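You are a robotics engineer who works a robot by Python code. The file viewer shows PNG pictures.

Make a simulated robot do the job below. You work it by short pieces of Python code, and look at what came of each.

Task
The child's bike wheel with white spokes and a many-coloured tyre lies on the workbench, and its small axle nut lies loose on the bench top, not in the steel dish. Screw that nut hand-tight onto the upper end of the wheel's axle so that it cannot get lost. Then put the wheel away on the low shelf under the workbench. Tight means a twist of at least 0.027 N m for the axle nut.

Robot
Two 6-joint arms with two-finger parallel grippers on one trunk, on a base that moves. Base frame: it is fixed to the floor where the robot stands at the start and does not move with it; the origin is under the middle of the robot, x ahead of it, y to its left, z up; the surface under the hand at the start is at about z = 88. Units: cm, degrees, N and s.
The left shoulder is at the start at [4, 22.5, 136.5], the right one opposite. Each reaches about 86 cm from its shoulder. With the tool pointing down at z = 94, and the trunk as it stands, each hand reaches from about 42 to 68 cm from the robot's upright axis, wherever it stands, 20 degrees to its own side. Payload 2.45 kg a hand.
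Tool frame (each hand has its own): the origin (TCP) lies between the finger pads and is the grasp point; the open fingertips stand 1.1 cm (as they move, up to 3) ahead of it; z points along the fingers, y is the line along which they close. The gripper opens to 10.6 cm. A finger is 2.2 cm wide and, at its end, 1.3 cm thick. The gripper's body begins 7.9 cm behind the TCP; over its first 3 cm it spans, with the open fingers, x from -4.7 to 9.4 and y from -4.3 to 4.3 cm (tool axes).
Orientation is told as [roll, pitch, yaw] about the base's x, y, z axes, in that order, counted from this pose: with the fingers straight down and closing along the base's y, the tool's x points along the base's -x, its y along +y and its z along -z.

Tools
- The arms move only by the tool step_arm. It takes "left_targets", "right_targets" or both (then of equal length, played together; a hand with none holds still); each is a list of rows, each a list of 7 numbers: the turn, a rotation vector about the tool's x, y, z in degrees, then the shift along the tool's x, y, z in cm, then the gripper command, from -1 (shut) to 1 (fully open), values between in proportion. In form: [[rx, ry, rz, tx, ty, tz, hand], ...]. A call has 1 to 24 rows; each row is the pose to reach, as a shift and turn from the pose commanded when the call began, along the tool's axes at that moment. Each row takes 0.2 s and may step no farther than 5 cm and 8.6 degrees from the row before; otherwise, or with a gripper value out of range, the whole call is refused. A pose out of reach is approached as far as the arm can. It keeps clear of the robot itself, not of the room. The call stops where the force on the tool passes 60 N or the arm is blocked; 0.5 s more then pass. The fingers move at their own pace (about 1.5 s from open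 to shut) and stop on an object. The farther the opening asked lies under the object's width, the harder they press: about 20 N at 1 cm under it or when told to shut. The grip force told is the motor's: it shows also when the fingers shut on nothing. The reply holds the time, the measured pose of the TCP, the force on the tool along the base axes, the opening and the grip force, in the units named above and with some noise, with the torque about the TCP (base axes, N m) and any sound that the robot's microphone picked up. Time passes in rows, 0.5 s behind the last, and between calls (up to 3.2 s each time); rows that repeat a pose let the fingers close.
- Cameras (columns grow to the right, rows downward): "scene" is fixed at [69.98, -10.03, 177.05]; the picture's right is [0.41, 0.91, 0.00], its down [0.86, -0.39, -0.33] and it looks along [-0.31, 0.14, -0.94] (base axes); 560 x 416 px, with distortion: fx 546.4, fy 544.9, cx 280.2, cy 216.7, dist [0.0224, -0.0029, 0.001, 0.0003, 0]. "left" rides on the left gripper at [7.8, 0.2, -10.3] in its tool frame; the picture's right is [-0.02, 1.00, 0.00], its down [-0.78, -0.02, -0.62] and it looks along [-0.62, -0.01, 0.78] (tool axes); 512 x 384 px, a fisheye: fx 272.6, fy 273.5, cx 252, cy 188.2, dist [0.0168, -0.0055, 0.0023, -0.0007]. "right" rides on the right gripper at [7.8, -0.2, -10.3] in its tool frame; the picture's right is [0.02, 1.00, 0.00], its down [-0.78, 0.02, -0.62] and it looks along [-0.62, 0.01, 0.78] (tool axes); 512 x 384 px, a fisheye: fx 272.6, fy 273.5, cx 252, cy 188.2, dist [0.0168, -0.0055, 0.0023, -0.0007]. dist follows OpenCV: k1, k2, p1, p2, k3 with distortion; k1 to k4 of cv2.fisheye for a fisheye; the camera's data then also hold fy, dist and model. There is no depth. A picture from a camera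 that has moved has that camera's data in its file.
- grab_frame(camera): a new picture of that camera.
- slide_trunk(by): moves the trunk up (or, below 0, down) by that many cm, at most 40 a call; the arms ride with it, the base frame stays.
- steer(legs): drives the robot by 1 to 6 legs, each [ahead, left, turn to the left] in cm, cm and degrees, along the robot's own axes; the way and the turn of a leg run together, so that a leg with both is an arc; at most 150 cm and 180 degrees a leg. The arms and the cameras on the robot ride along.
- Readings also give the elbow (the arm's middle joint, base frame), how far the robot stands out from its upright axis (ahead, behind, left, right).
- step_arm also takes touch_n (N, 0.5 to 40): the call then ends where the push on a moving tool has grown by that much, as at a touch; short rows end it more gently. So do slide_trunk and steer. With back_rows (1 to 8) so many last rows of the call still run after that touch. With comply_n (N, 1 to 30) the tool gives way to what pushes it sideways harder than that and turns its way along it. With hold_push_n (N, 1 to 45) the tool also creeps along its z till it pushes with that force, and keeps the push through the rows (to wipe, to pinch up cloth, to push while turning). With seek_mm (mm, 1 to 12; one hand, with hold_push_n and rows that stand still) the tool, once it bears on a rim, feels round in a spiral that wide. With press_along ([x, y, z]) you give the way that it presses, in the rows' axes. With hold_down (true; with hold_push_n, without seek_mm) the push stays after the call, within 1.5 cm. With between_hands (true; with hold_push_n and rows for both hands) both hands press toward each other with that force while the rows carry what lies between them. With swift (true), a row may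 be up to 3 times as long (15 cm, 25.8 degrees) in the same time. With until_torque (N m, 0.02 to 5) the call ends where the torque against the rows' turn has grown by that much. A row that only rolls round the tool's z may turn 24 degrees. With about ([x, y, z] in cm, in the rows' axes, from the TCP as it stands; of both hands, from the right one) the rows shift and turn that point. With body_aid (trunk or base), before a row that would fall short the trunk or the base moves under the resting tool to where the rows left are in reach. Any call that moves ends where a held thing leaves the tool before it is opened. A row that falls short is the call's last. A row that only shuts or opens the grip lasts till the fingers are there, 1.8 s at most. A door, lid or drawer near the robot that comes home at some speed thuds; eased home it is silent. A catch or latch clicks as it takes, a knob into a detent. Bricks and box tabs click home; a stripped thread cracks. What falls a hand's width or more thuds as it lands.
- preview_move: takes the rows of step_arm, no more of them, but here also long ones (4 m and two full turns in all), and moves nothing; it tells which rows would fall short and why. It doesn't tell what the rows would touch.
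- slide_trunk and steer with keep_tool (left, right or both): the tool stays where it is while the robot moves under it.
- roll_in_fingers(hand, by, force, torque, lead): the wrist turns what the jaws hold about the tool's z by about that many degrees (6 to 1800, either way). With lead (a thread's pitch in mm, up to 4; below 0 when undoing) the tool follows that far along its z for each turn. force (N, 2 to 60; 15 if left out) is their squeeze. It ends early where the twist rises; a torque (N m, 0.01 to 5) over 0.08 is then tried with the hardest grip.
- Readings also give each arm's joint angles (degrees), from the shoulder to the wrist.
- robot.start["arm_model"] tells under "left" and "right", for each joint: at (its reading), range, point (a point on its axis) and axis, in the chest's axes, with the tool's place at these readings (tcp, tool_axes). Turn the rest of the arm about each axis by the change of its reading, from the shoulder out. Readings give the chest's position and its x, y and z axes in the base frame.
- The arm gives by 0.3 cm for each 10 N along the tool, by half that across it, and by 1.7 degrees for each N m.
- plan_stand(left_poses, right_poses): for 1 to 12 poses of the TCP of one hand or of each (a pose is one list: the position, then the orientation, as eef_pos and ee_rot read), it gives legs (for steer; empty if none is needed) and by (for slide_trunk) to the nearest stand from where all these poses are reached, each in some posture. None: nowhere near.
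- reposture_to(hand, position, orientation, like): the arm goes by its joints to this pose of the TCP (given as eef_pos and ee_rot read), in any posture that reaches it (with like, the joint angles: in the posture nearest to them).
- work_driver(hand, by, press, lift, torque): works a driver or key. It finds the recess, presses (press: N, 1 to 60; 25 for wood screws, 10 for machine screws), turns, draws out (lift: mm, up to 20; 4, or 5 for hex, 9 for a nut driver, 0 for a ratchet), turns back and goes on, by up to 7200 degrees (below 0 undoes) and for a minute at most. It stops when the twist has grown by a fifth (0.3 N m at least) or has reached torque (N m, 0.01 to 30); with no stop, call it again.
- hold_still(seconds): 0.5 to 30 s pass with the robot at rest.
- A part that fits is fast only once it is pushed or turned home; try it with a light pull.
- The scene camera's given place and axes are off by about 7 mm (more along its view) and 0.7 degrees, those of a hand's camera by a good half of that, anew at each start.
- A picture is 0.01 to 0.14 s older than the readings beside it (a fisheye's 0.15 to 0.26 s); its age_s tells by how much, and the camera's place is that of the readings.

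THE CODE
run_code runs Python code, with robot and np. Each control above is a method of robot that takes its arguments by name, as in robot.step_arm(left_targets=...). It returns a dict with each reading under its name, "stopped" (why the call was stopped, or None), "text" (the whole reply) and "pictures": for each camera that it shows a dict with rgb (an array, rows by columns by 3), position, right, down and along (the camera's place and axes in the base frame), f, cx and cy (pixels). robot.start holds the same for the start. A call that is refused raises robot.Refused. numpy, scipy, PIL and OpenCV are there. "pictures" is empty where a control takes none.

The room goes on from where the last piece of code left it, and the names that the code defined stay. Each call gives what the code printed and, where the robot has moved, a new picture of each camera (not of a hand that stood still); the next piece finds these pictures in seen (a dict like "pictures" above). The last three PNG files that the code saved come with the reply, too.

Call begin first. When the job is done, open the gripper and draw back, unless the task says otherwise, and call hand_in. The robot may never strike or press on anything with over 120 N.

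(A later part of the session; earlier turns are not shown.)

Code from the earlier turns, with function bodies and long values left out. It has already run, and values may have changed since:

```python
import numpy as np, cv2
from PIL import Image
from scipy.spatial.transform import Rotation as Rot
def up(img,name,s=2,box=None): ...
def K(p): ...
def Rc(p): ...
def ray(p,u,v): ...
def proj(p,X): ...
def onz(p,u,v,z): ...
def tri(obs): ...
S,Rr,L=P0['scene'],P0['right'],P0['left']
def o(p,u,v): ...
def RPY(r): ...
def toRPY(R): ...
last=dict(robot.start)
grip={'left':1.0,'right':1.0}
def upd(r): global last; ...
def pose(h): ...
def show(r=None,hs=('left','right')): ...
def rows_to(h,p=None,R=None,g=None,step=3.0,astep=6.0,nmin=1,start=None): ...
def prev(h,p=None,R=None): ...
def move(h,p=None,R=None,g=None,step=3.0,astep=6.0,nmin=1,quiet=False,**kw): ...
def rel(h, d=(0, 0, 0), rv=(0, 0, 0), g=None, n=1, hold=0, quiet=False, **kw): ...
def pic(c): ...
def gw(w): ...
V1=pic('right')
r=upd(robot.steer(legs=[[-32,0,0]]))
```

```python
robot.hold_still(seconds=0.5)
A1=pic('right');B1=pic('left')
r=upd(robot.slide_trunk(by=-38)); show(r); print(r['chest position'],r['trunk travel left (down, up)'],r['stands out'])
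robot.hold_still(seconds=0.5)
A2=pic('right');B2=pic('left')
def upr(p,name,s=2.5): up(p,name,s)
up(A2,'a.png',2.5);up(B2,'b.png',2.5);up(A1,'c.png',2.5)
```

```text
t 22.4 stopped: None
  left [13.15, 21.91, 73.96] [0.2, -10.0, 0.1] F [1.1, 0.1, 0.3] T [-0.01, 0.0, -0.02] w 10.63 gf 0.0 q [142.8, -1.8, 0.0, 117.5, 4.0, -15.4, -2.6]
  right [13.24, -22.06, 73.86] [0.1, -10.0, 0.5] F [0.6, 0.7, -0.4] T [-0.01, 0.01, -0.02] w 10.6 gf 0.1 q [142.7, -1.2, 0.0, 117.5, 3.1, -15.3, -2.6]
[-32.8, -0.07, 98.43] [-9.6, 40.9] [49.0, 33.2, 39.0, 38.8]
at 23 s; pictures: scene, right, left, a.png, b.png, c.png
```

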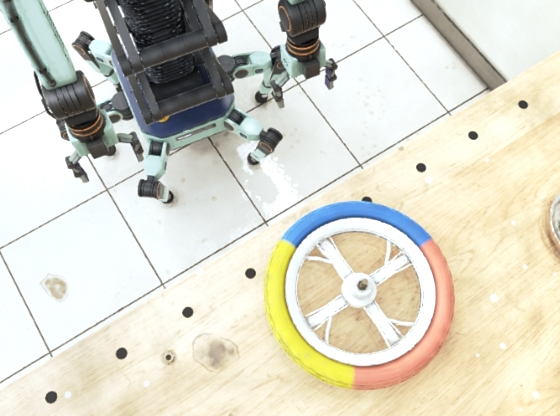

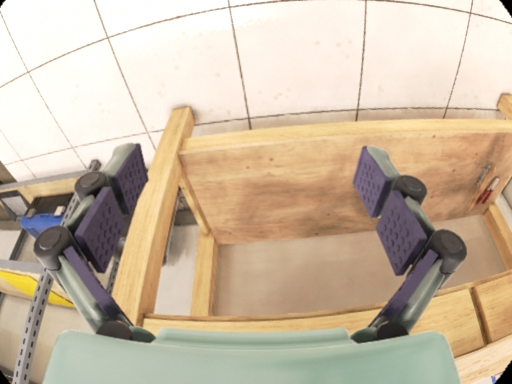

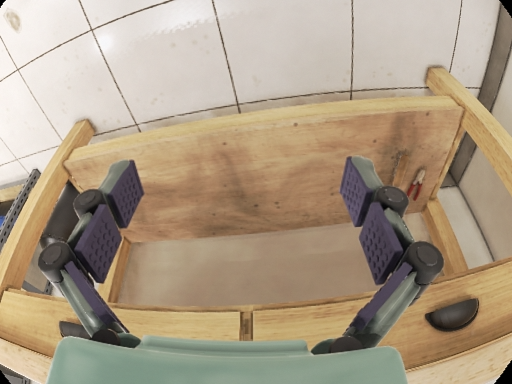

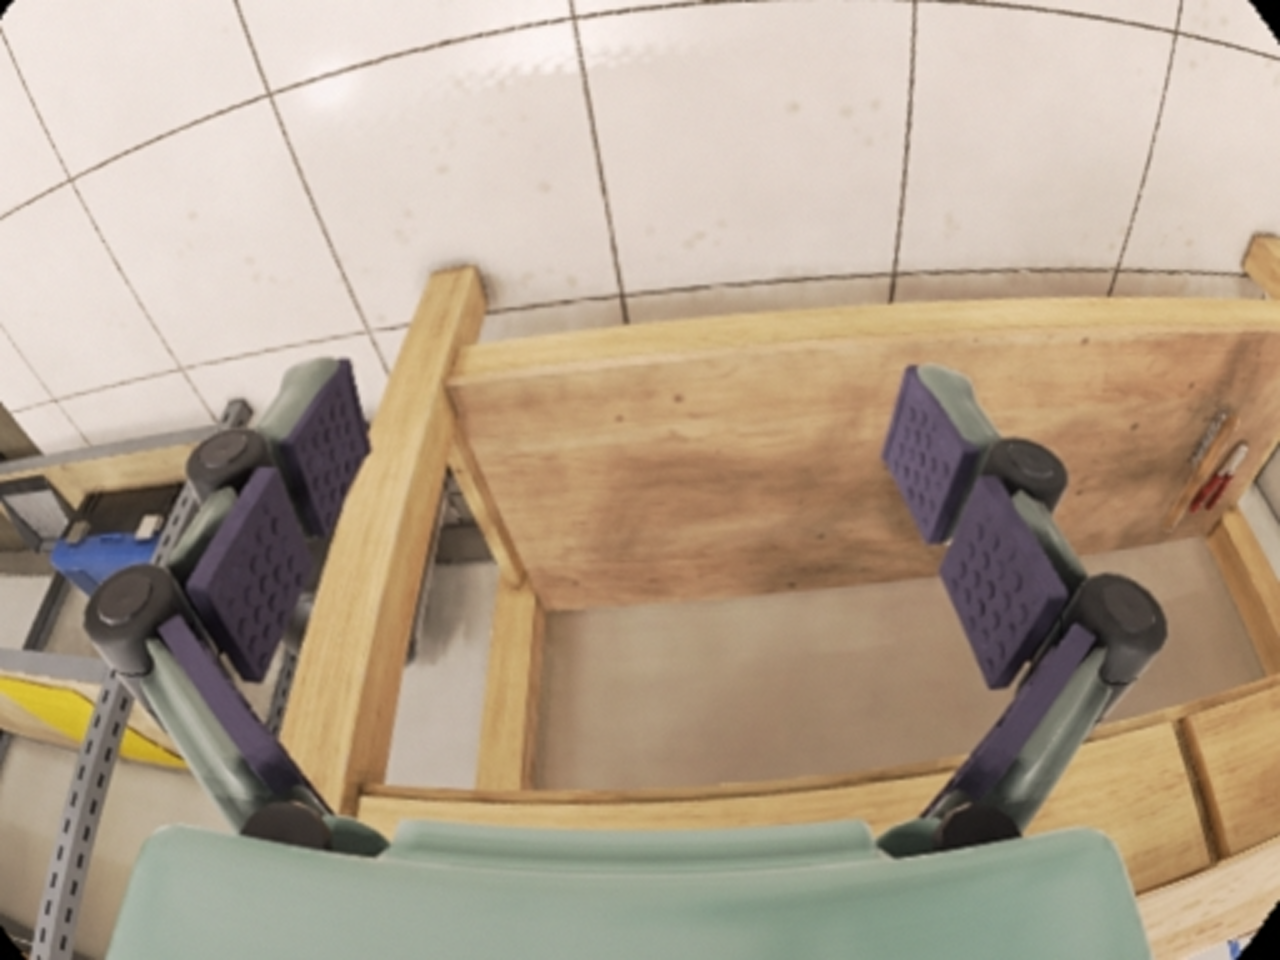

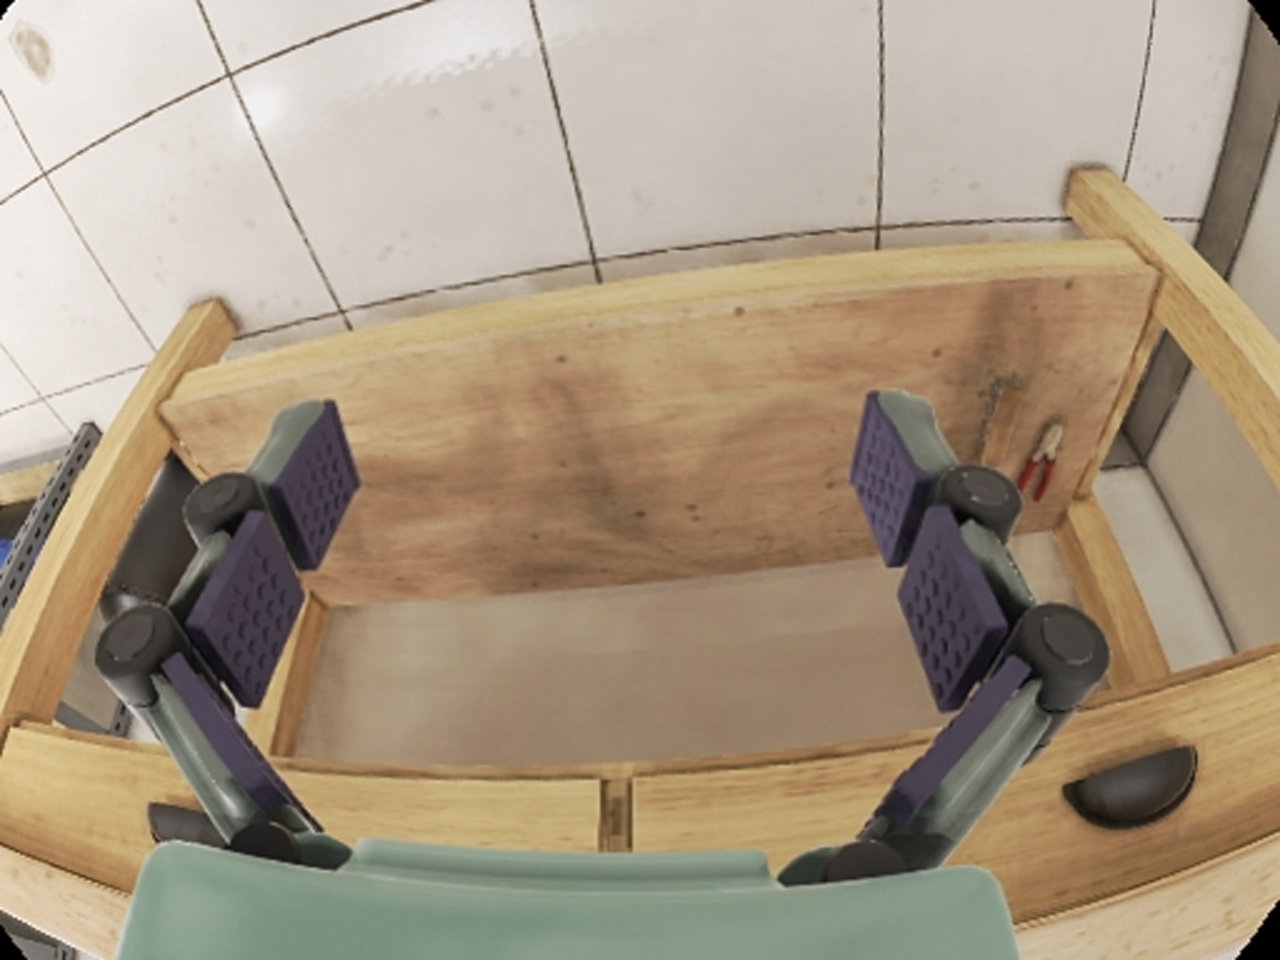

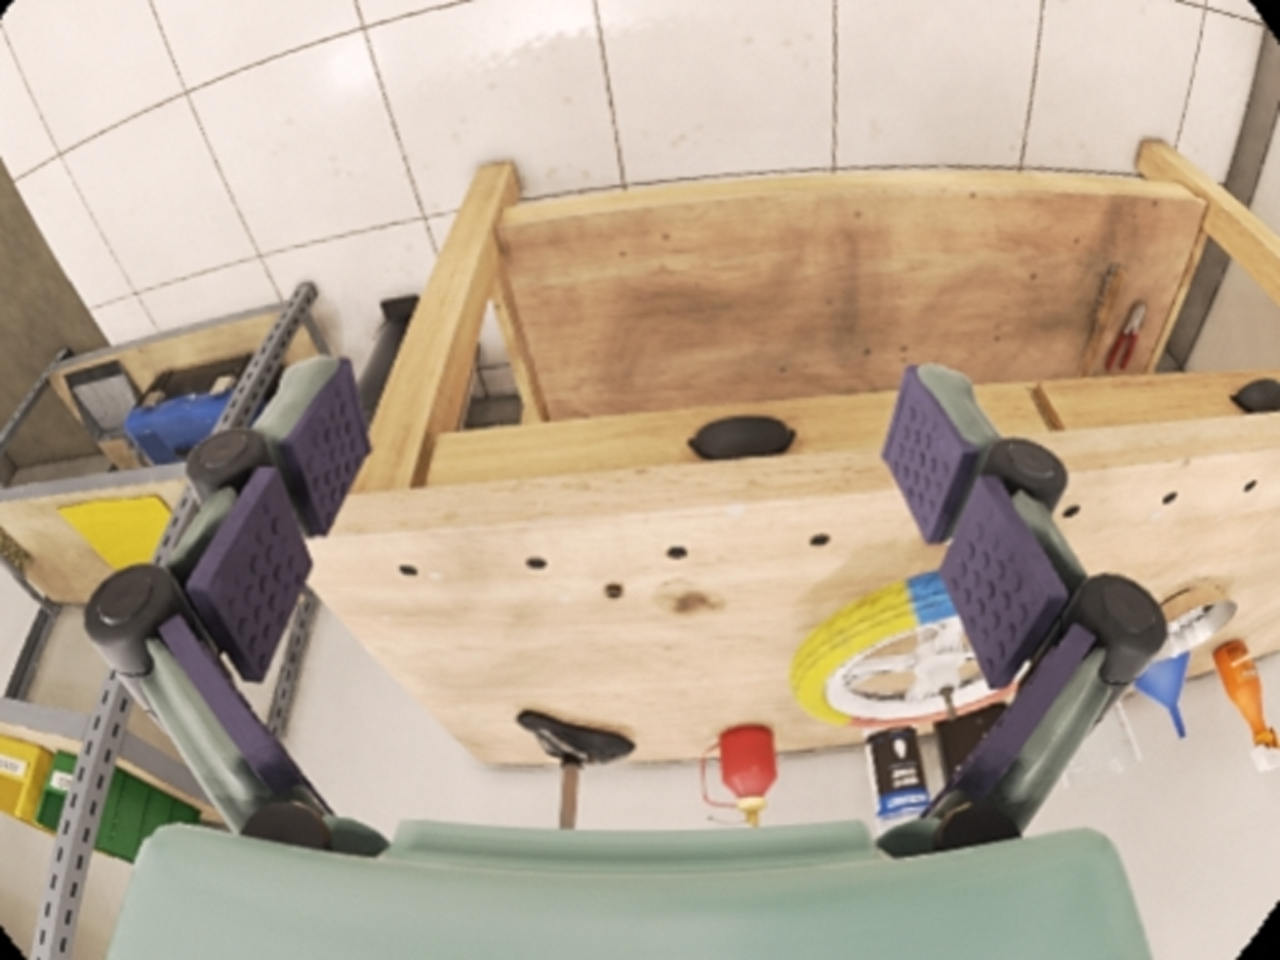

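```python
print('shelf front right corner',tri([o(A2,447,380),o(B2,160,408),o(A1,497,232)]))
print('shelf front left corner',tri([o(B2,1160,270),o(A1,1205,203)]))
print('knot',tri([o(A2,1085,341),o(B2,739,311),o(A1,972,195)]))
print('knot',tri([o(A2,678,398),o(A1,666,237)]))
print('knot',tri([o(B2,641,514),o(A1,867,352)]))
print('shelf back right',tri([o(A2,548,611),o(B2,330,606)]))
print('drawer bottom mid',tri([o(A2,1175,722),o(B2,602,780),o(A1,1032,386)]))
print('drawer bottom right',tri([o(A2,360,797),o(B2,10,728),o(A1,437,436)]))
print('leg foot right',tri([o(A2,472,266),o(B2,217,298),o(A1,514,163)]))
print('leg foot left',tri([o(B2,1072,170),o(A1,1142,142)]))
print('pliers',tri([o(A2,1240,445),o(B2,1056,426),o(A1,1140,305)]))
print('brush',tri([o(A2,1222,415),o(B2,1005,380),o(A1,1113,266)]))
print('handle L',tri([o(B2,1064,790),o(A1,1232,398)]))
print('handle R',tri([o(B2,150,805),o(A1,690,442)]))
```

```text
shelf front right corner (array([ 55.71, -42.79,  23.45]), [0.49, 0.35, 0.74])
shelf front left corner (array([33.54, 81.04, 27.2 ]), [0.13, 0.13])
knot (array([43.24, 32.82, 25.36]), [0.32, 0.35, 0.05])
knot (array([ 56.82, -15.58,  23.84]), [0.05, 0.05])
knot (array([76.65, 22.65, 25.53]), [0.07, 0.07])
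shelf back right (array([104.05, -33.66,  24.93]), [0.27, 0.27])
drawer bottom mid (array([43.65, 20.22, 71.48]), [0.38, 0.5, 0.81])
drawer bottom right (array([ 54.54, -41.63,  71.03]), [0.16, 0.32, 0.18])
leg foot right (array([ 53.57, -43.37,   0.66]), [0.33, 0.31, 0.56])
leg foot left (array([32.42, 81.8 ,  3.51]), [0.32, 0.32])
pliers (array([58.46, 77.67, 26.05]), [0.81, 0.83, 0.43])
brush (array([51.41, 66.29, 26.25]), [0.34, 0.26, 0.44])
handle L (array([38.7 , 46.35, 76.25]), [0.48, 0.48])
handle R (array([ 49.88, -15.64,  75.44]), [0.38, 0.38])
at 23 s; pictures: none, as the robot has not moved
```

```python
r=upd(robot.slide_trunk(by=38)); show(r)
x,y,hd=last['robot x, y, heading']; print(x,y,hd)
r=upd(robot.steer(legs=[[0,5,8.5]])); print(r['robot x, y, heading'],r['stopped'])
def leg_to(X,Y):
    x,y,hd=last['robot x, y, heading']; a=np.radians(hd); d=np.array([X-x,Y-y])
    return [float(d@[np.cos(a),np.sin(a)]),float(d@[-np.sin(a),np.cos(a)]),0]
r=upd(robot.steer(legs=[leg_to(-1,10)])); print(r['robot x, y, heading'],r['stopped']); show(r)
```

```text
t 28.3 stopped: None
  left [13.09, 21.98, 111.96] [0.2, -10.0, 0.1] F [0.7, 0.5, 0.0] T [-0.03, 0.01, 0.0] w 10.63 gf 0.1 q [142.8, -1.9, 0.0, 117.5, 4.1, -15.3, -2.6]
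  right [13.2, -22.03, 111.8] [0.1, -10.0, 0.5] F [-0.6, -1.0, 0.4] T [0.0, -0.01, -0.04] w 10.6 gf 0.0 q [142.6, -1.1, 0.0, 117.5, 3.0, -15.2, -2.5]
-32.42 0.22 0.2
[-33.0, 5.08, 8.4] None
[-2.17, 9.82, 9.1] None
t 35.8 stopped: None
  left [39.95, 38.62, 112.02] [0.1, -10.0, 8.7] F [-0.7, 0.1, 0.0] T [0.03, 0.02, -0.02] w 10.63 gf 0.1 q [142.9, -1.7, 0.0, 117.6, 3.7, -15.3, -2.3]
  right [46.68, -4.89, 111.84] [0.0, -9.9, 9.2] F [0.6, 0.1, 0.0] T [0.02, 0.02, -0.01] w 10.6 gf 0.0 q [142.7, -1.2, 0.0, 117.5, 3.2, -15.4, -2.6]
at 36 s; pictures: scene, right, left
```

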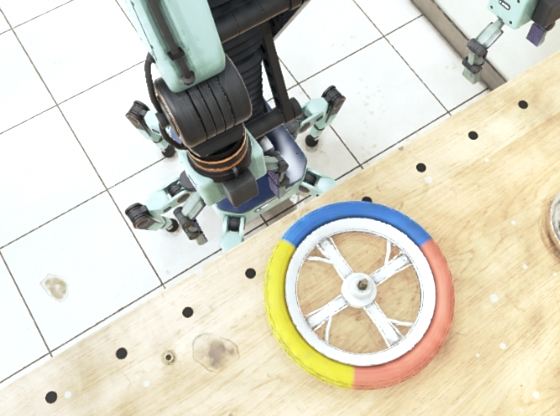

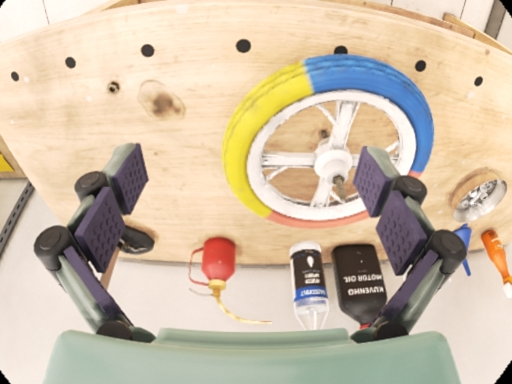

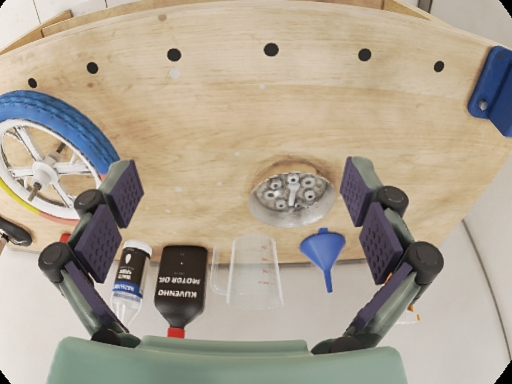

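```python
views=[]
def snap(cs=('left','right'),wait=0.5):
    if wait: upd(robot.hold_still(seconds=wait))
    out={}
    for c in cs:
        p=dict(pic(c)); p['cam']=c
        if c!='scene': p['tcp']=pose(c)
        views.append(p); out[c]=p
    return out
def move2(pl,Rl,pr,Rr_,step=3.0,astep=6.0,**kw):
    n=max(len(rows_to('left',pl,Rl,None,step,astep)),len(rows_to('right',pr,Rr_,None,step,astep)))
    assert n<=24,n
    r=upd(robot.step_arm(left_targets=rows_to('left',pl,Rl,None,step,astep,n),right_targets=rows_to('right',pr,Rr_,None,step,astep,n),**kw))
    show(r); return r
snap()
move2([46,40,104],[0,5,9],[52,-20,104],[0,5,9]); snap()
move2([46,38,104],[0,0,-45],[52,-20,104],[0,0,60]); snap()
move2([44,38,103],[0,-15,-80],[52,-20,103],[0,-15,95]); snap()
move2([46,40,106],[0,0,0],[52,-20,106],[0,0,20])
move2([46,40,104],[0,0,70],[52,-20,104],[0,0,-55]); snap()
move2([48,40,98],[0,10,9],[54,-20,98],[0,10,9]); snap()
im=np.vstack([np.hstack([v['rgb'] for v in views[i:i+4]]) for i in range(0,12,4)])
Image.fromarray(im).save('a.png')
```

```text
t 38.8 stopped: None
  left [46.23, 40.13, 104.2] [0.0, 5.1, 9.3] F [-0.4, -0.4, 0.6] T [-0.01, -0.02, -0.01] w 10.63 gf 0.1 q [119.7, -0.4, 0.0, 84.8, 0.5, -39.9, 0.3]
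  right [52.2, -20.09, 103.89] [0.0, 4.9, 9.0] F [-0.1, 0.2, 0.0] T [-0.02, -0.04, 0.0] w 10.6 gf 0.0 q [122.5, 24.9, 0.0, 87.1, -23.3, -40.2, -2.1]
t 42.5 stopped: None
  left [45.84, 38.13, 103.86] [0.1, -0.1, -45.3] F [0.2, 1.3, 0.6] T [-0.05, -0.02, -0.01] w 10.63 gf 0.1 q [122.6, -3.3, 0.0, 92.4, 3.8, -30.0, -54.5]
  right [51.72, -20.15, 104.15] [-0.3, -0.2, 60.2] F [0.8, 0.6, 0.3] T [0.03, 0.03, -0.04] w 10.6 gf 0.1 q [126.2, 27.5, 0.0, 94.0, -30.4, -32.4, -47.8]
t 44.8 stopped: None
  left [43.91, 38.02, 103.05] [0.1, -15.2, -80.1] F [-0.2, -0.2, -0.4] T [0.0, 0.0, -0.02] w 10.63 gf 0.1 q [121.9, 6.5, 0.0, 95.7, 24.1, -29.4, -115.9]
  right [51.8, -19.82, 103.09] [-0.2, -14.9, 95.1] F [-0.2, 0.6, 0.4] T [0.02, 0.01, -0.02] w 10.6 gf 0.1 q [122.8, 34.3, 0.0, 87.3, -7.2, -37.3, -109.2]
t 48.7 stopped: None
  left [46.09, 39.85, 105.94] [0.0, 0.1, 0.1] F [-0.6, -0.1, -0.2] T [0.01, -0.02, -0.04] w 10.63 gf 0.1 q [124.9, -0.6, 0.0, 91.8, 0.6, -33.0, -8.8]
  right [52.12, -20.02, 105.96] [0.2, 0.0, 20.1] F [0.7, 0.3, 1.1] T [0.02, 0.0, 0.01] w 10.6 gf 0.1 q [128.4, 27.6, 0.0, 93.5, -29.5, -35.3, -8.6]
t 51.9 stopped: None
  left [46.16, 40.21, 103.97] [0.1, -0.1, 70.0] F [-0.1, 0.7, 0.3] T [-0.02, -0.04, -0.03] w 10.63 gf 0.1 q [122.0, -0.4, 0.0, 90.7, 0.1, -31.4, 61.5]
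  right [52.15, -20.08, 104.14] [-0.3, 0.0, -55.1] F [0.2, 0.1, -0.1] T [0.06, 0.01, 0.01] w 10.6 gf 0.0 q [125.3, 26.9, 0.0, 92.3, -28.7, -33.5, 66.0]
t 55.1 stopped: None
  left [47.89, 39.82, 98.18] [0.0, 10.0, 9.1] F [0.1, 0.2, -0.5] T [-0.02, -0.02, -0.03] w 10.63 gf 0.0 q [106.2, -0.8, 0.0, 68.5, 0.6, -47.7, 0.5]
  right [53.96, -19.97, 97.74] [-0.1, 10.0, 8.8] F [0.9, 0.3, -0.5] T [0.02, 0.0, -0.02] w 10.6 gf 0.1 q [108.0, 20.2, 0.0, 71.4, -13.2, -45.7, -8.7]
at 56 s; pictures: scene, right, left
```

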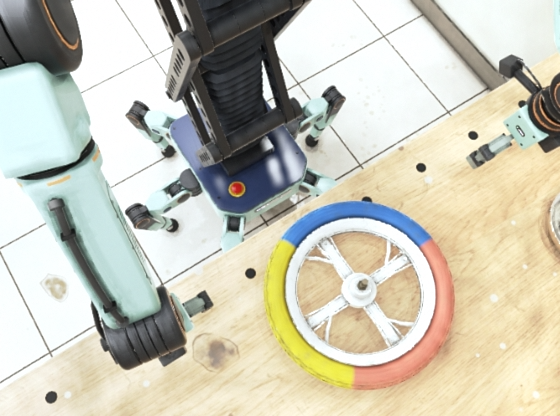

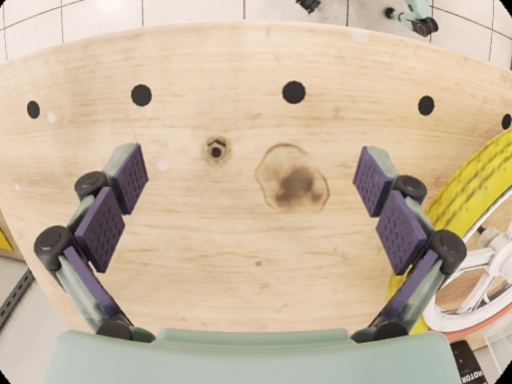

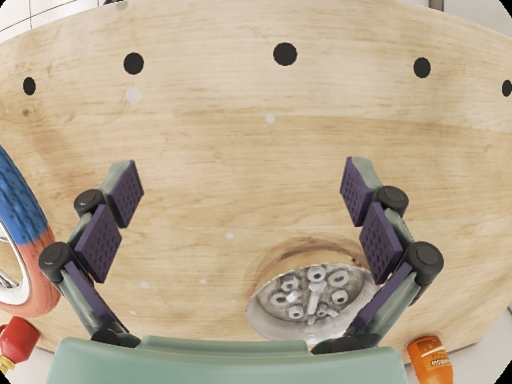

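```python
from scipy.optimize import least_squares
from scipy import ndimage as ndi
def blobs(p):
    g=p['rgb'].astype(float).max(2); m=g<95
    lab,n=ndi.label(m); out=[]
    for i,s in enumerate(ndi.find_objects(lab)):
        a=(lab[s]==i+1); A=a.sum(); h,w=a.shape
        if A<15 or A>1500 or s[0].start<3 or s[1].start<3 or s[0].stop>g.shape[0]-3 or s[1].stop>g.shape[1]-3: continue
        yy,xx=np.nonzero(a); C=np.cov(np.stack([xx,yy]))+np.eye(2)/12
        if abs(A/(4*np.pi*np.sqrt(np.linalg.det(C)))-1)>0.06: continue
        M=(lab==i+1); D=ndi.binary_dilation(M,iterations=2); ring=ndi.binary_dilation(D,iterations=2)&~D
        if g[ring].min()<140: continue
        bg=np.median(g[ring]); fg=np.median(g[M]); wt=np.clip((bg-g)/(bg-fg),0,1)*D
        cy,cx=ndi.center_of_mass(wt); out.append((cx,cy,A))
    return out
def hole(k,p): return np.r_[np.array(p[:2])+k*p[4]*np.array([-np.sin(p[3]),np.cos(p[3])]),p[2]]
hp0=[50.5,-17.4,88,np.radians(8.8),12]
for c,p in (('right',Rr),('left',L),('scene',S),('right',V1),('right',A1),('left',B1)): p['cam']=c
allv=views+[Rr,L,S,V1,A1,B1]
obs=[]
for i,p in enumerate(allv):
    bs=blobs(p); n=0
    for b in bs:
        X=onz(p,b[0],b[1],88); ds=[np.linalg.norm(X-hole(k,hp0)) for k in range(-3,9)]
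        if min(ds)<3: obs.append((i,int(np.argmin(ds))-3,b[0],b[1])); n+=1
    print(i,p['cam'],n,end='; ')
def corr(p,c,extra=None):
    q=dict(p); R=Rc(p); R2=R@Rot.from_rotvec(c[3:6],degrees=True).as_matrix()
    q['position']=np.array(p['position'])+R@c[:3]
    if extra is not None: q['position']=q['position']+extra
    q['right'],q['down'],q['along']=R2.T
    return q
ci={'right':0,'left':1,'scene':2}
def res(x):
    hp=x[:5]; cs=x[5:23].reshape(3,6); ex=x[23:].reshape(-1,3); r=[]
    qs=[corr(p,cs[ci[p['cam']]],ex[i]) for i,p in enumerate(allv)]
    for i,k,u,v in obs: r+=list((proj(qs[i],hole(k,hp))[0]-[u,v])/0.5)
    r+=list((cs[:,:3]/0.45).ravel())+list((cs[:,3:]/0.5).ravel())+list(ex.ravel()/0.07)
    return np.array(r)
sol=least_squares(res,np.r_[hp0,np.zeros(18+3*len(allv))],loss='soft_l1')
print(); print(sol.x[:5],np.degrees(sol.x[3])); CAL=sol.x[5:23].reshape(3,6); print(CAL)
rr=res(sol.x)[:2*len(obs)]*0.5; print('rms px',rr.std(),abs(rr).max()); print(sol.x[23:].reshape(-1,3).std(0))
cov=np.linalg.inv(sol.jac.T@sol.jac); print(np.sqrt(np.diag(cov))[:23])
def C(p): return corr(p,CAL[ci[p['cam']]])
```

```text
0 left 5; 1 right 6; 2 left 5; 3 right 5; 4 left 2; 5 right 3; 6 left 2; 7 right 3; 8 left 1; 9 right 3; 10 left 4; 11 right 4; 12 right 4; 13 left 6; 14 scene 7; 15 right 2; 16 right 0; 17 left 0; 
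[ 51.24 -17.07  87.87   0.16  12.02] 9.341077411879331
[[ 0.06  0.21  0.82 -0.3   0.13  0.17]
 [ 0.61 -0.49  0.06 -0.34  0.31 -0.48]
 [ 0.08  0.23 -0.45 -0.29  0.48 -0.78]]
rms px 0.11379447091762403 0.5391230355815537
[0.04 0.03 0.03]
[0.05 0.05 0.12 0.   0.02 0.07 0.14 0.11 0.17 0.09 0.07 0.08 0.13 0.14
 0.22 0.1  0.08 0.35 0.43 0.22 0.26 0.2  0.1 ]
at 56 s; pictures: none, as the robot has not moved
```

```python
def oc(p,u,v,s=2.5,off=(0,0)): return (C(p),off[0]+(u+.5)/s-.5,off[1]+(v+.5)/s-.5)
print('nut top',tri([oc(Rr,282,265,10,(140,80)),oc(V1,340,380,14,(175,0)),(C(views[11]),216,152)]))
print('axle top',tri([oc(L,257,465,7,(110,115)),oc(V1,437,912,10,(270,150)),oc(S,908,708)]))
print('axle at hub',tri([oc(Rr,408,415,7,(360,110)),oc(L,290,390,7,(110,115)),oc(V1,435,722,10,(270,150))]))
print('axle bottom',tri([oc(Rr,190,148,7,(360,110)),oc(L,403,162,7,(110,115)),oc(V1,412,97,10,(270,150))]))
print('y/b inner',tri([oc(S,740,617),oc(Rr,970,198),oc(L,255,270)]))
print('b/r inner',tri([oc(S,1049,616),oc(Rr,1198,382),oc(L,567,372)]))
print('y/r inner',tri([oc(S,886,914),oc(Rr,878,546),oc(L,345,525)]))
up(views[5],'a.png',2.5); up(views[4],'b.png',2.5); up(views[1],'c.png',5,(210,40,450,240))
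```

```text
nut top (array([ 56.87, -22.2 ,  88.71]), [0.05, 0.06, 0.03])
axle top (array([ 59.9 ,   8.58, 100.41]), [0.16, 0.16, 0.21])
axle at hub (array([59.86,  8.71, 97.73]), [0.04, 0.08, 0.08])
axle bottom (array([59.84,  8.66, 87.9 ]), [0.06, 0.04, 0.03])
y/b inner (array([50.1 ,  2.39, 95.98]), [0.05, 0.08, 0.11])
b/r inner (array([57.61, 20.1 , 96.1 ]), [0.08, 0.07, 0.04])
y/r inner (array([69.75,  2.88, 95.88]), [0.04, 0.05, 0.03])
at 56 s; pictures: a.png, b.png, c.png
```

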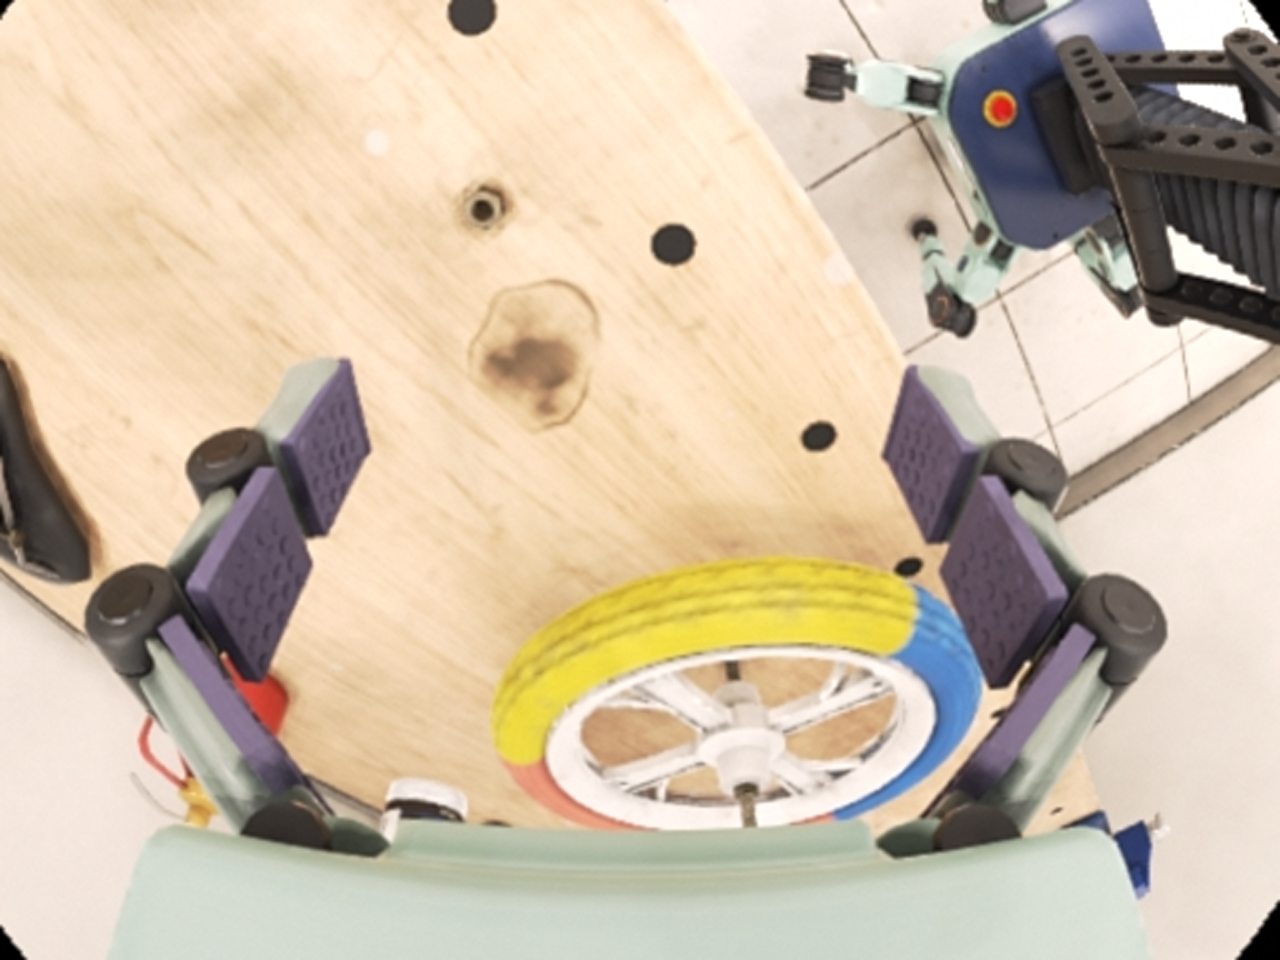

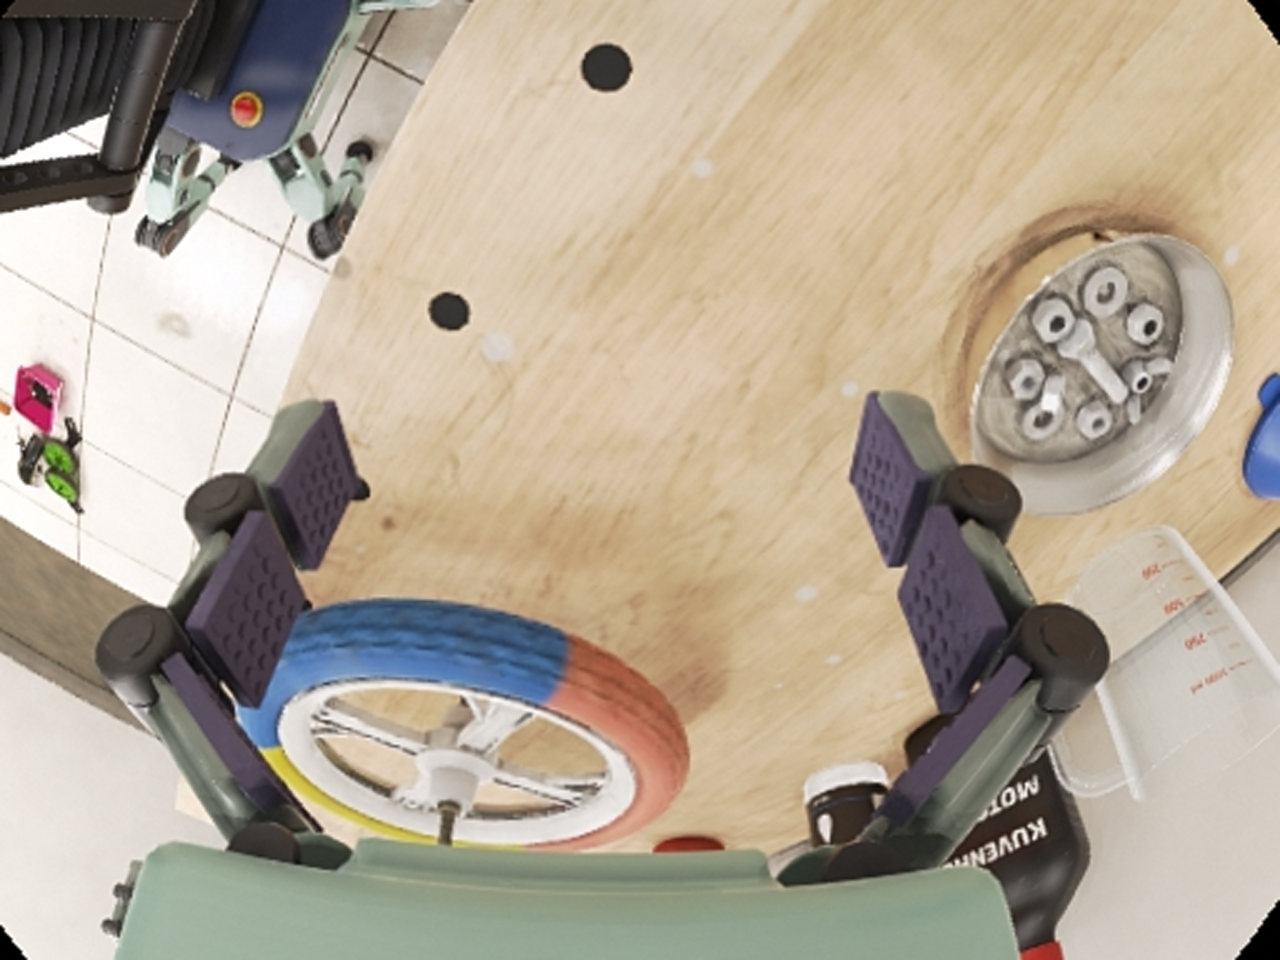

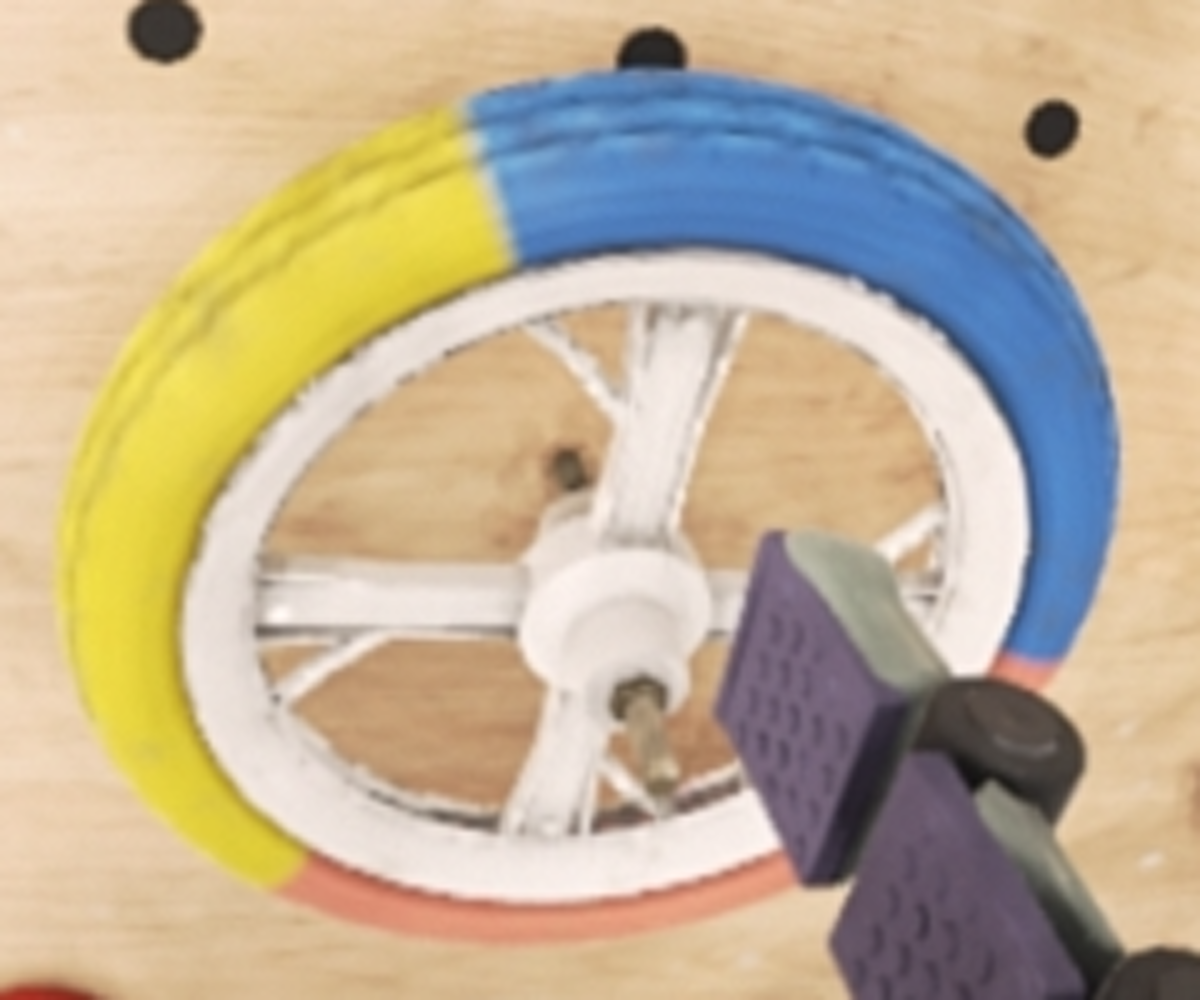

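```python
print('toys',onz(*oc(views[4],40,395),3),onz(*oc(views[4],60,475),3))
W=np.array([59.86,8.66])
def circ(r,z,c=None,n=180):
    c=W if c is None else c
    a=np.linspace(0,2*np.pi,n); return np.stack([c[0]+r*np.cos(a),c[1]+r*np.sin(a),0*a+z],1)
# silhouette rays -> curves in (r,z)
import matplotlib; matplotlib.use('Agg')
import matplotlib.pyplot as plt
plt.figure(figsize=(9,9))
def rz(ob,lab):
    o_,d=ray(*ob); t=np.linspace(5,80,1500); X=o_+t[:,None]*d
    plt.plot(np.hypot(*(X[:,:2]-W).T),X[:,2],label=lab,lw=0.8)
f1=lambda u,v: oc(views[1],u,v,5,(210,40))
for ob,l in [(f1(700,69),'near out'),(f1(58,560),'left'),(f1(1120,440),'right'),(f1(540,943),'far'),(f1(690,312),'rim in near'),(f1(258,600),'rim in left'),(oc(V1,450,115,10,(270,150)),'V1 bottom'),(oc(V1,450,492,10,(270,150)),'V1 top'),(oc(V1,539,495),'V1 side'),(oc(views[5],770,557),'v5 bottom'),(oc(views[4],420,600),'v4 bottom'),(oc(S,660,735),'S l'),(oc(S,1137,750),'S r'),(oc(S,900,887),'S rim in'),(f1(523,620),'flange'),(f1(563,660),'hub')]: rz(ob,l)
plt.axis('equal');plt.xlim(0,17);plt.ylim(87,103);plt.grid();plt.legend(fontsize=7,loc='lower left');plt.savefig('a.png',dpi=100)
fv={}
for w in (6.5,3.0,1.3,0):
    grip['right']=gw(w); rel('right',n=1,hold=4,quiet=True); p=snap(('right',))['right']; fv[w]=p; print(w,last['right_width'],last['right_finger_force'])
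up(np.vstack([np.hstack([fv[w]['rgb'][90:340,130:380] for w in ws]) for ws in ((6.5,3.0),(1.3,0))]),'b.png',2.4)
```

```text
toys [ -20.51 -105.07    3.  ] [  -8.75 -129.55    3.  ]
Traceback (most recent call last):
  File "code13", line 8, in <module>
    import matplotlib; matplotlib.use('Agg')
    ^^^^^^^^^^^^^^^^^
ModuleNotFoundError: No module named 'matplotlib'
at 56 s; pictures: none, as the robot has not moved
```

```python
cv=np.full((900,1000,3),255,np.uint8); sc=55
T=lambda r,z:(int(r*sc+30),int(880-(z-87)*sc))
for r_ in range(18): cv2.line(cv,T(r_,87),T(r_,103),(220,220,220)); cv2.putText(cv,str(r_),T(r_,87),0,0.4,(0,0,0))
for z_ in range(87,104): cv2.line(cv,T(0,z_),T(17,z_),(220,220,220)); cv2.putText(cv,str(z_),T(-0.5,z_),0,0.4,(0,0,0))
f1=lambda u,v: oc(views[1],u,v,5,(210,40))
for j,(ob,l) in enumerate([(f1(700,69),'near out'),(f1(58,560),'left'),(f1(1120,440),'right'),(f1(540,943),'far'),(f1(690,312),'rim in near'),(f1(258,600),'rim in left'),(oc(V1,450,115,10,(270,150)),'V1 bottom'),(oc(V1,450,492,10,(270,150)),'V1 top'),(oc(V1,539,495),'V1 side'),(oc(views[5],770,557),'v5 bottom'),(oc(views[4],420,600),'v4 bottom'),(oc(S,660,735),'S l'),(oc(S,1137,750),'S r'),(oc(S,900,887),'S rim in'),(f1(523,620),'flange'),(f1(563,660),'hub')]):
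    o_,d=ray(*ob); t=np.linspace(5,110,1500); X=o_+t[:,None]*d
    col=tuple(int(c) for c in np.random.RandomState(j).randint(0,200,3))
    cv2.polylines(cv,[np.array([T(np.hypot(*(x[:2]-W)),x[2]) for x in X])],False,col,1,cv2.LINE_AA); cv2.putText(cv,l,(300,20+15*j),0,0.45,col)
Image.fromarray(cv).save('a.png')
fv={}
for w in (6.5,3.0,1.3,0):
    grip['right']=gw(w); rel('right',n=1,hold=4,quiet=True); p=snap(('right',))['right']; fv[w]=p; print(w,last['right_width'],last['right_finger_force'])
up(np.vstack([np.hstack([fv[w]['rgb'][90:340,130:380] for w in ws]) for ws in ((6.5,3.0),(1.3,0))]),'b.png',2.4)
```

```text
6.5 6.51 0.1
3.0 3.01 0.1
1.3 1.3 0.0
0 0.03 16.7
at 64 s; pictures: scene, right, a.png, b.png
```

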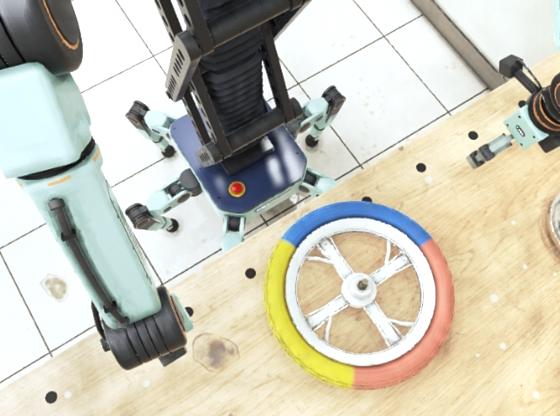

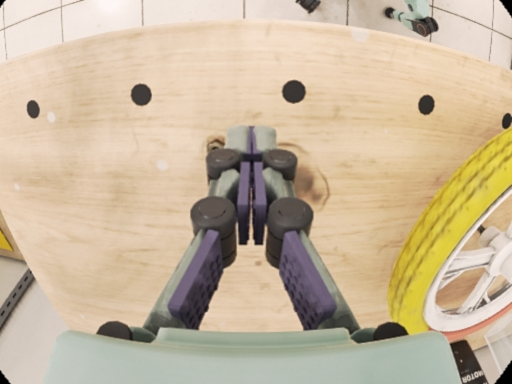

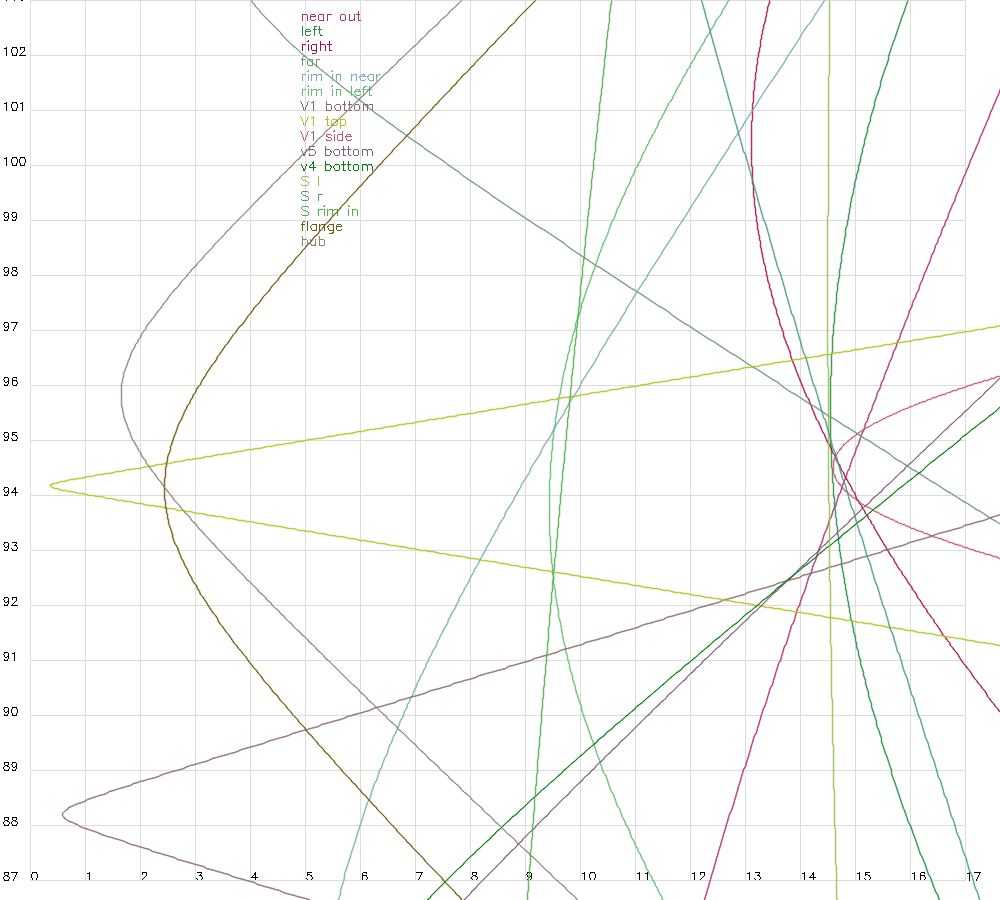

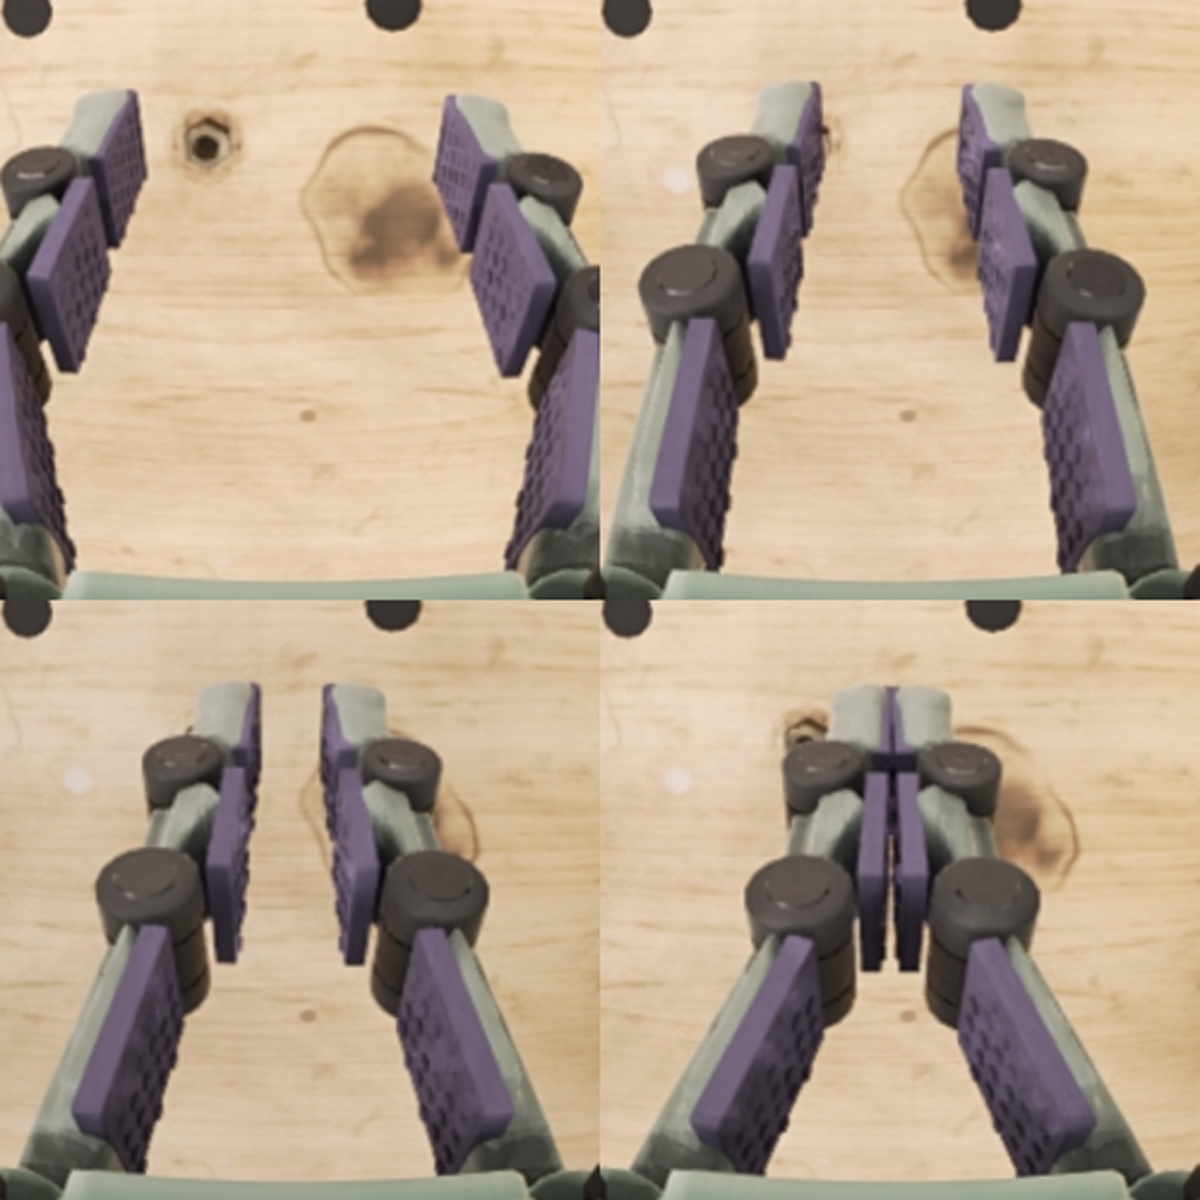

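```python
def toolray(p,u,v):
    o_,d=ray(C(p),u,v); t,R=p['tcp']; return R.T@(o_-t),R.T@d
def tool_at(p,u,v,ax,val):
    o_,d=toolray(p,u,v); return o_+d*(val-o_[ax])/d[ax]
def px(u,v,col,row): return 130+(u-600*col+.5)/2.4-.5, 90+(v-600*row+.5)/2.4-.5
print('cam in tool',toolray(fv[0],252,188))
p=views[11]
for nm,uv in (('open near tip L',(350,360)),('open far tip L',(371,449)),('near tip R',(909,366)),('far tip R',(883,457)),('pad end near L',(297,450)),('pad end far L',(324,534)),('mid far end',(262,680)),('mid near end',(207,595))):
    u,v=(uv[0]+.5)/2.5-.5,(uv[1]+.5)/2.5-.5
    print(nm,tool_at(p,u,v,0,-1.1 if 'far' in nm else 1.1))
for w,c,r_,pts in ((6.5,0,0,[(136,90),(447,95),(147,176),(433,180)]),(3.0,1,0,[(820,82),(963,84),(823,168),(958,170)]),(1.3,0,1,[(260,683),(323,684),(261,768),(321,769)]),(0,1,1,[(892,686)])):
    print(w,[tool_at(fv[w],*px(u,v,c,r_),0,1.1 if j<2 else -1.1) for j,(u,v) in enumerate(pts)])
cs=np.array([onz(*oc(V1,u,v,14,(175,0)),88.65) for u,v in [(280,238),(480,277),(537,400),(398,496),(205,458),(152,338)]])
c=cs.mean(0); print(c,np.linalg.norm(cs-c,axis=1),np.degrees(np.arctan2(*(cs-c)[:,1::-1].T))%60)
print(onz(*oc(V1,305,135,14,(175,0)),87.87),onz(*oc(V1,492,173,14,(175,0)),87.87),cs[:2])
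print(onz(*oc(V1,238,380,14,(175,0)),88.65),onz(*oc(V1,442,388,14,(175,0)),88.65))
```

```text
cam in tool (array([  7.12,  -0.1 , -10.02]), array([-0.63,  0.02,  0.78]))
open near tip L [ 1.1  -5.16  0.67]
open far tip L [-1.1  -5.22  0.82]
near tip R [1.1  5.48 0.82]
far tip R [-1.1   5.47  0.81]
pad end near L [ 1.1  -5.12 -2.12]
pad end far L [-1.1  -5.4  -1.73]
mid far end [-1.1  -5.43 -4.94]
mid near end [ 1.1  -5.29 -5.15]
6.5 [array([ 1.1 , -3.21,  2.33]), array([1.1 , 3.38, 2.36]), array([-1.1 , -3.2 ,  2.36]), array([-1.1 ,  3.39,  2.38])]
3.0 [array([ 1.1 , -1.44,  2.69]), array([1.1 , 1.61, 2.72]), array([-1.1 , -1.46,  2.71]), array([-1.1 ,  1.68,  2.72])]
1.3 [array([ 1.1 , -0.59,  2.65]), array([1.1 , 0.75, 2.66]), array([-1.1 , -0.57,  2.73]), array([-1.1 ,  0.81,  2.73])]
0 [array([1.1 , 0.09, 2.53])]
[ 56.8  -22.22  88.65] [0.83 0.85 0.86 0.85 0.87 0.83] [ 9.81  8.3  13.24  9.07  6.86 11.26]
[ 56.57 -22.92  87.87] [ 56.04 -22.28  87.87] [[ 56.52 -22.99  88.65]
 [ 55.96 -22.34  88.65]]
[ 57.21 -22.42  88.65] [ 56.51 -21.88  88.65]
at 64 s; pictures: none, as the robot has not moved
```

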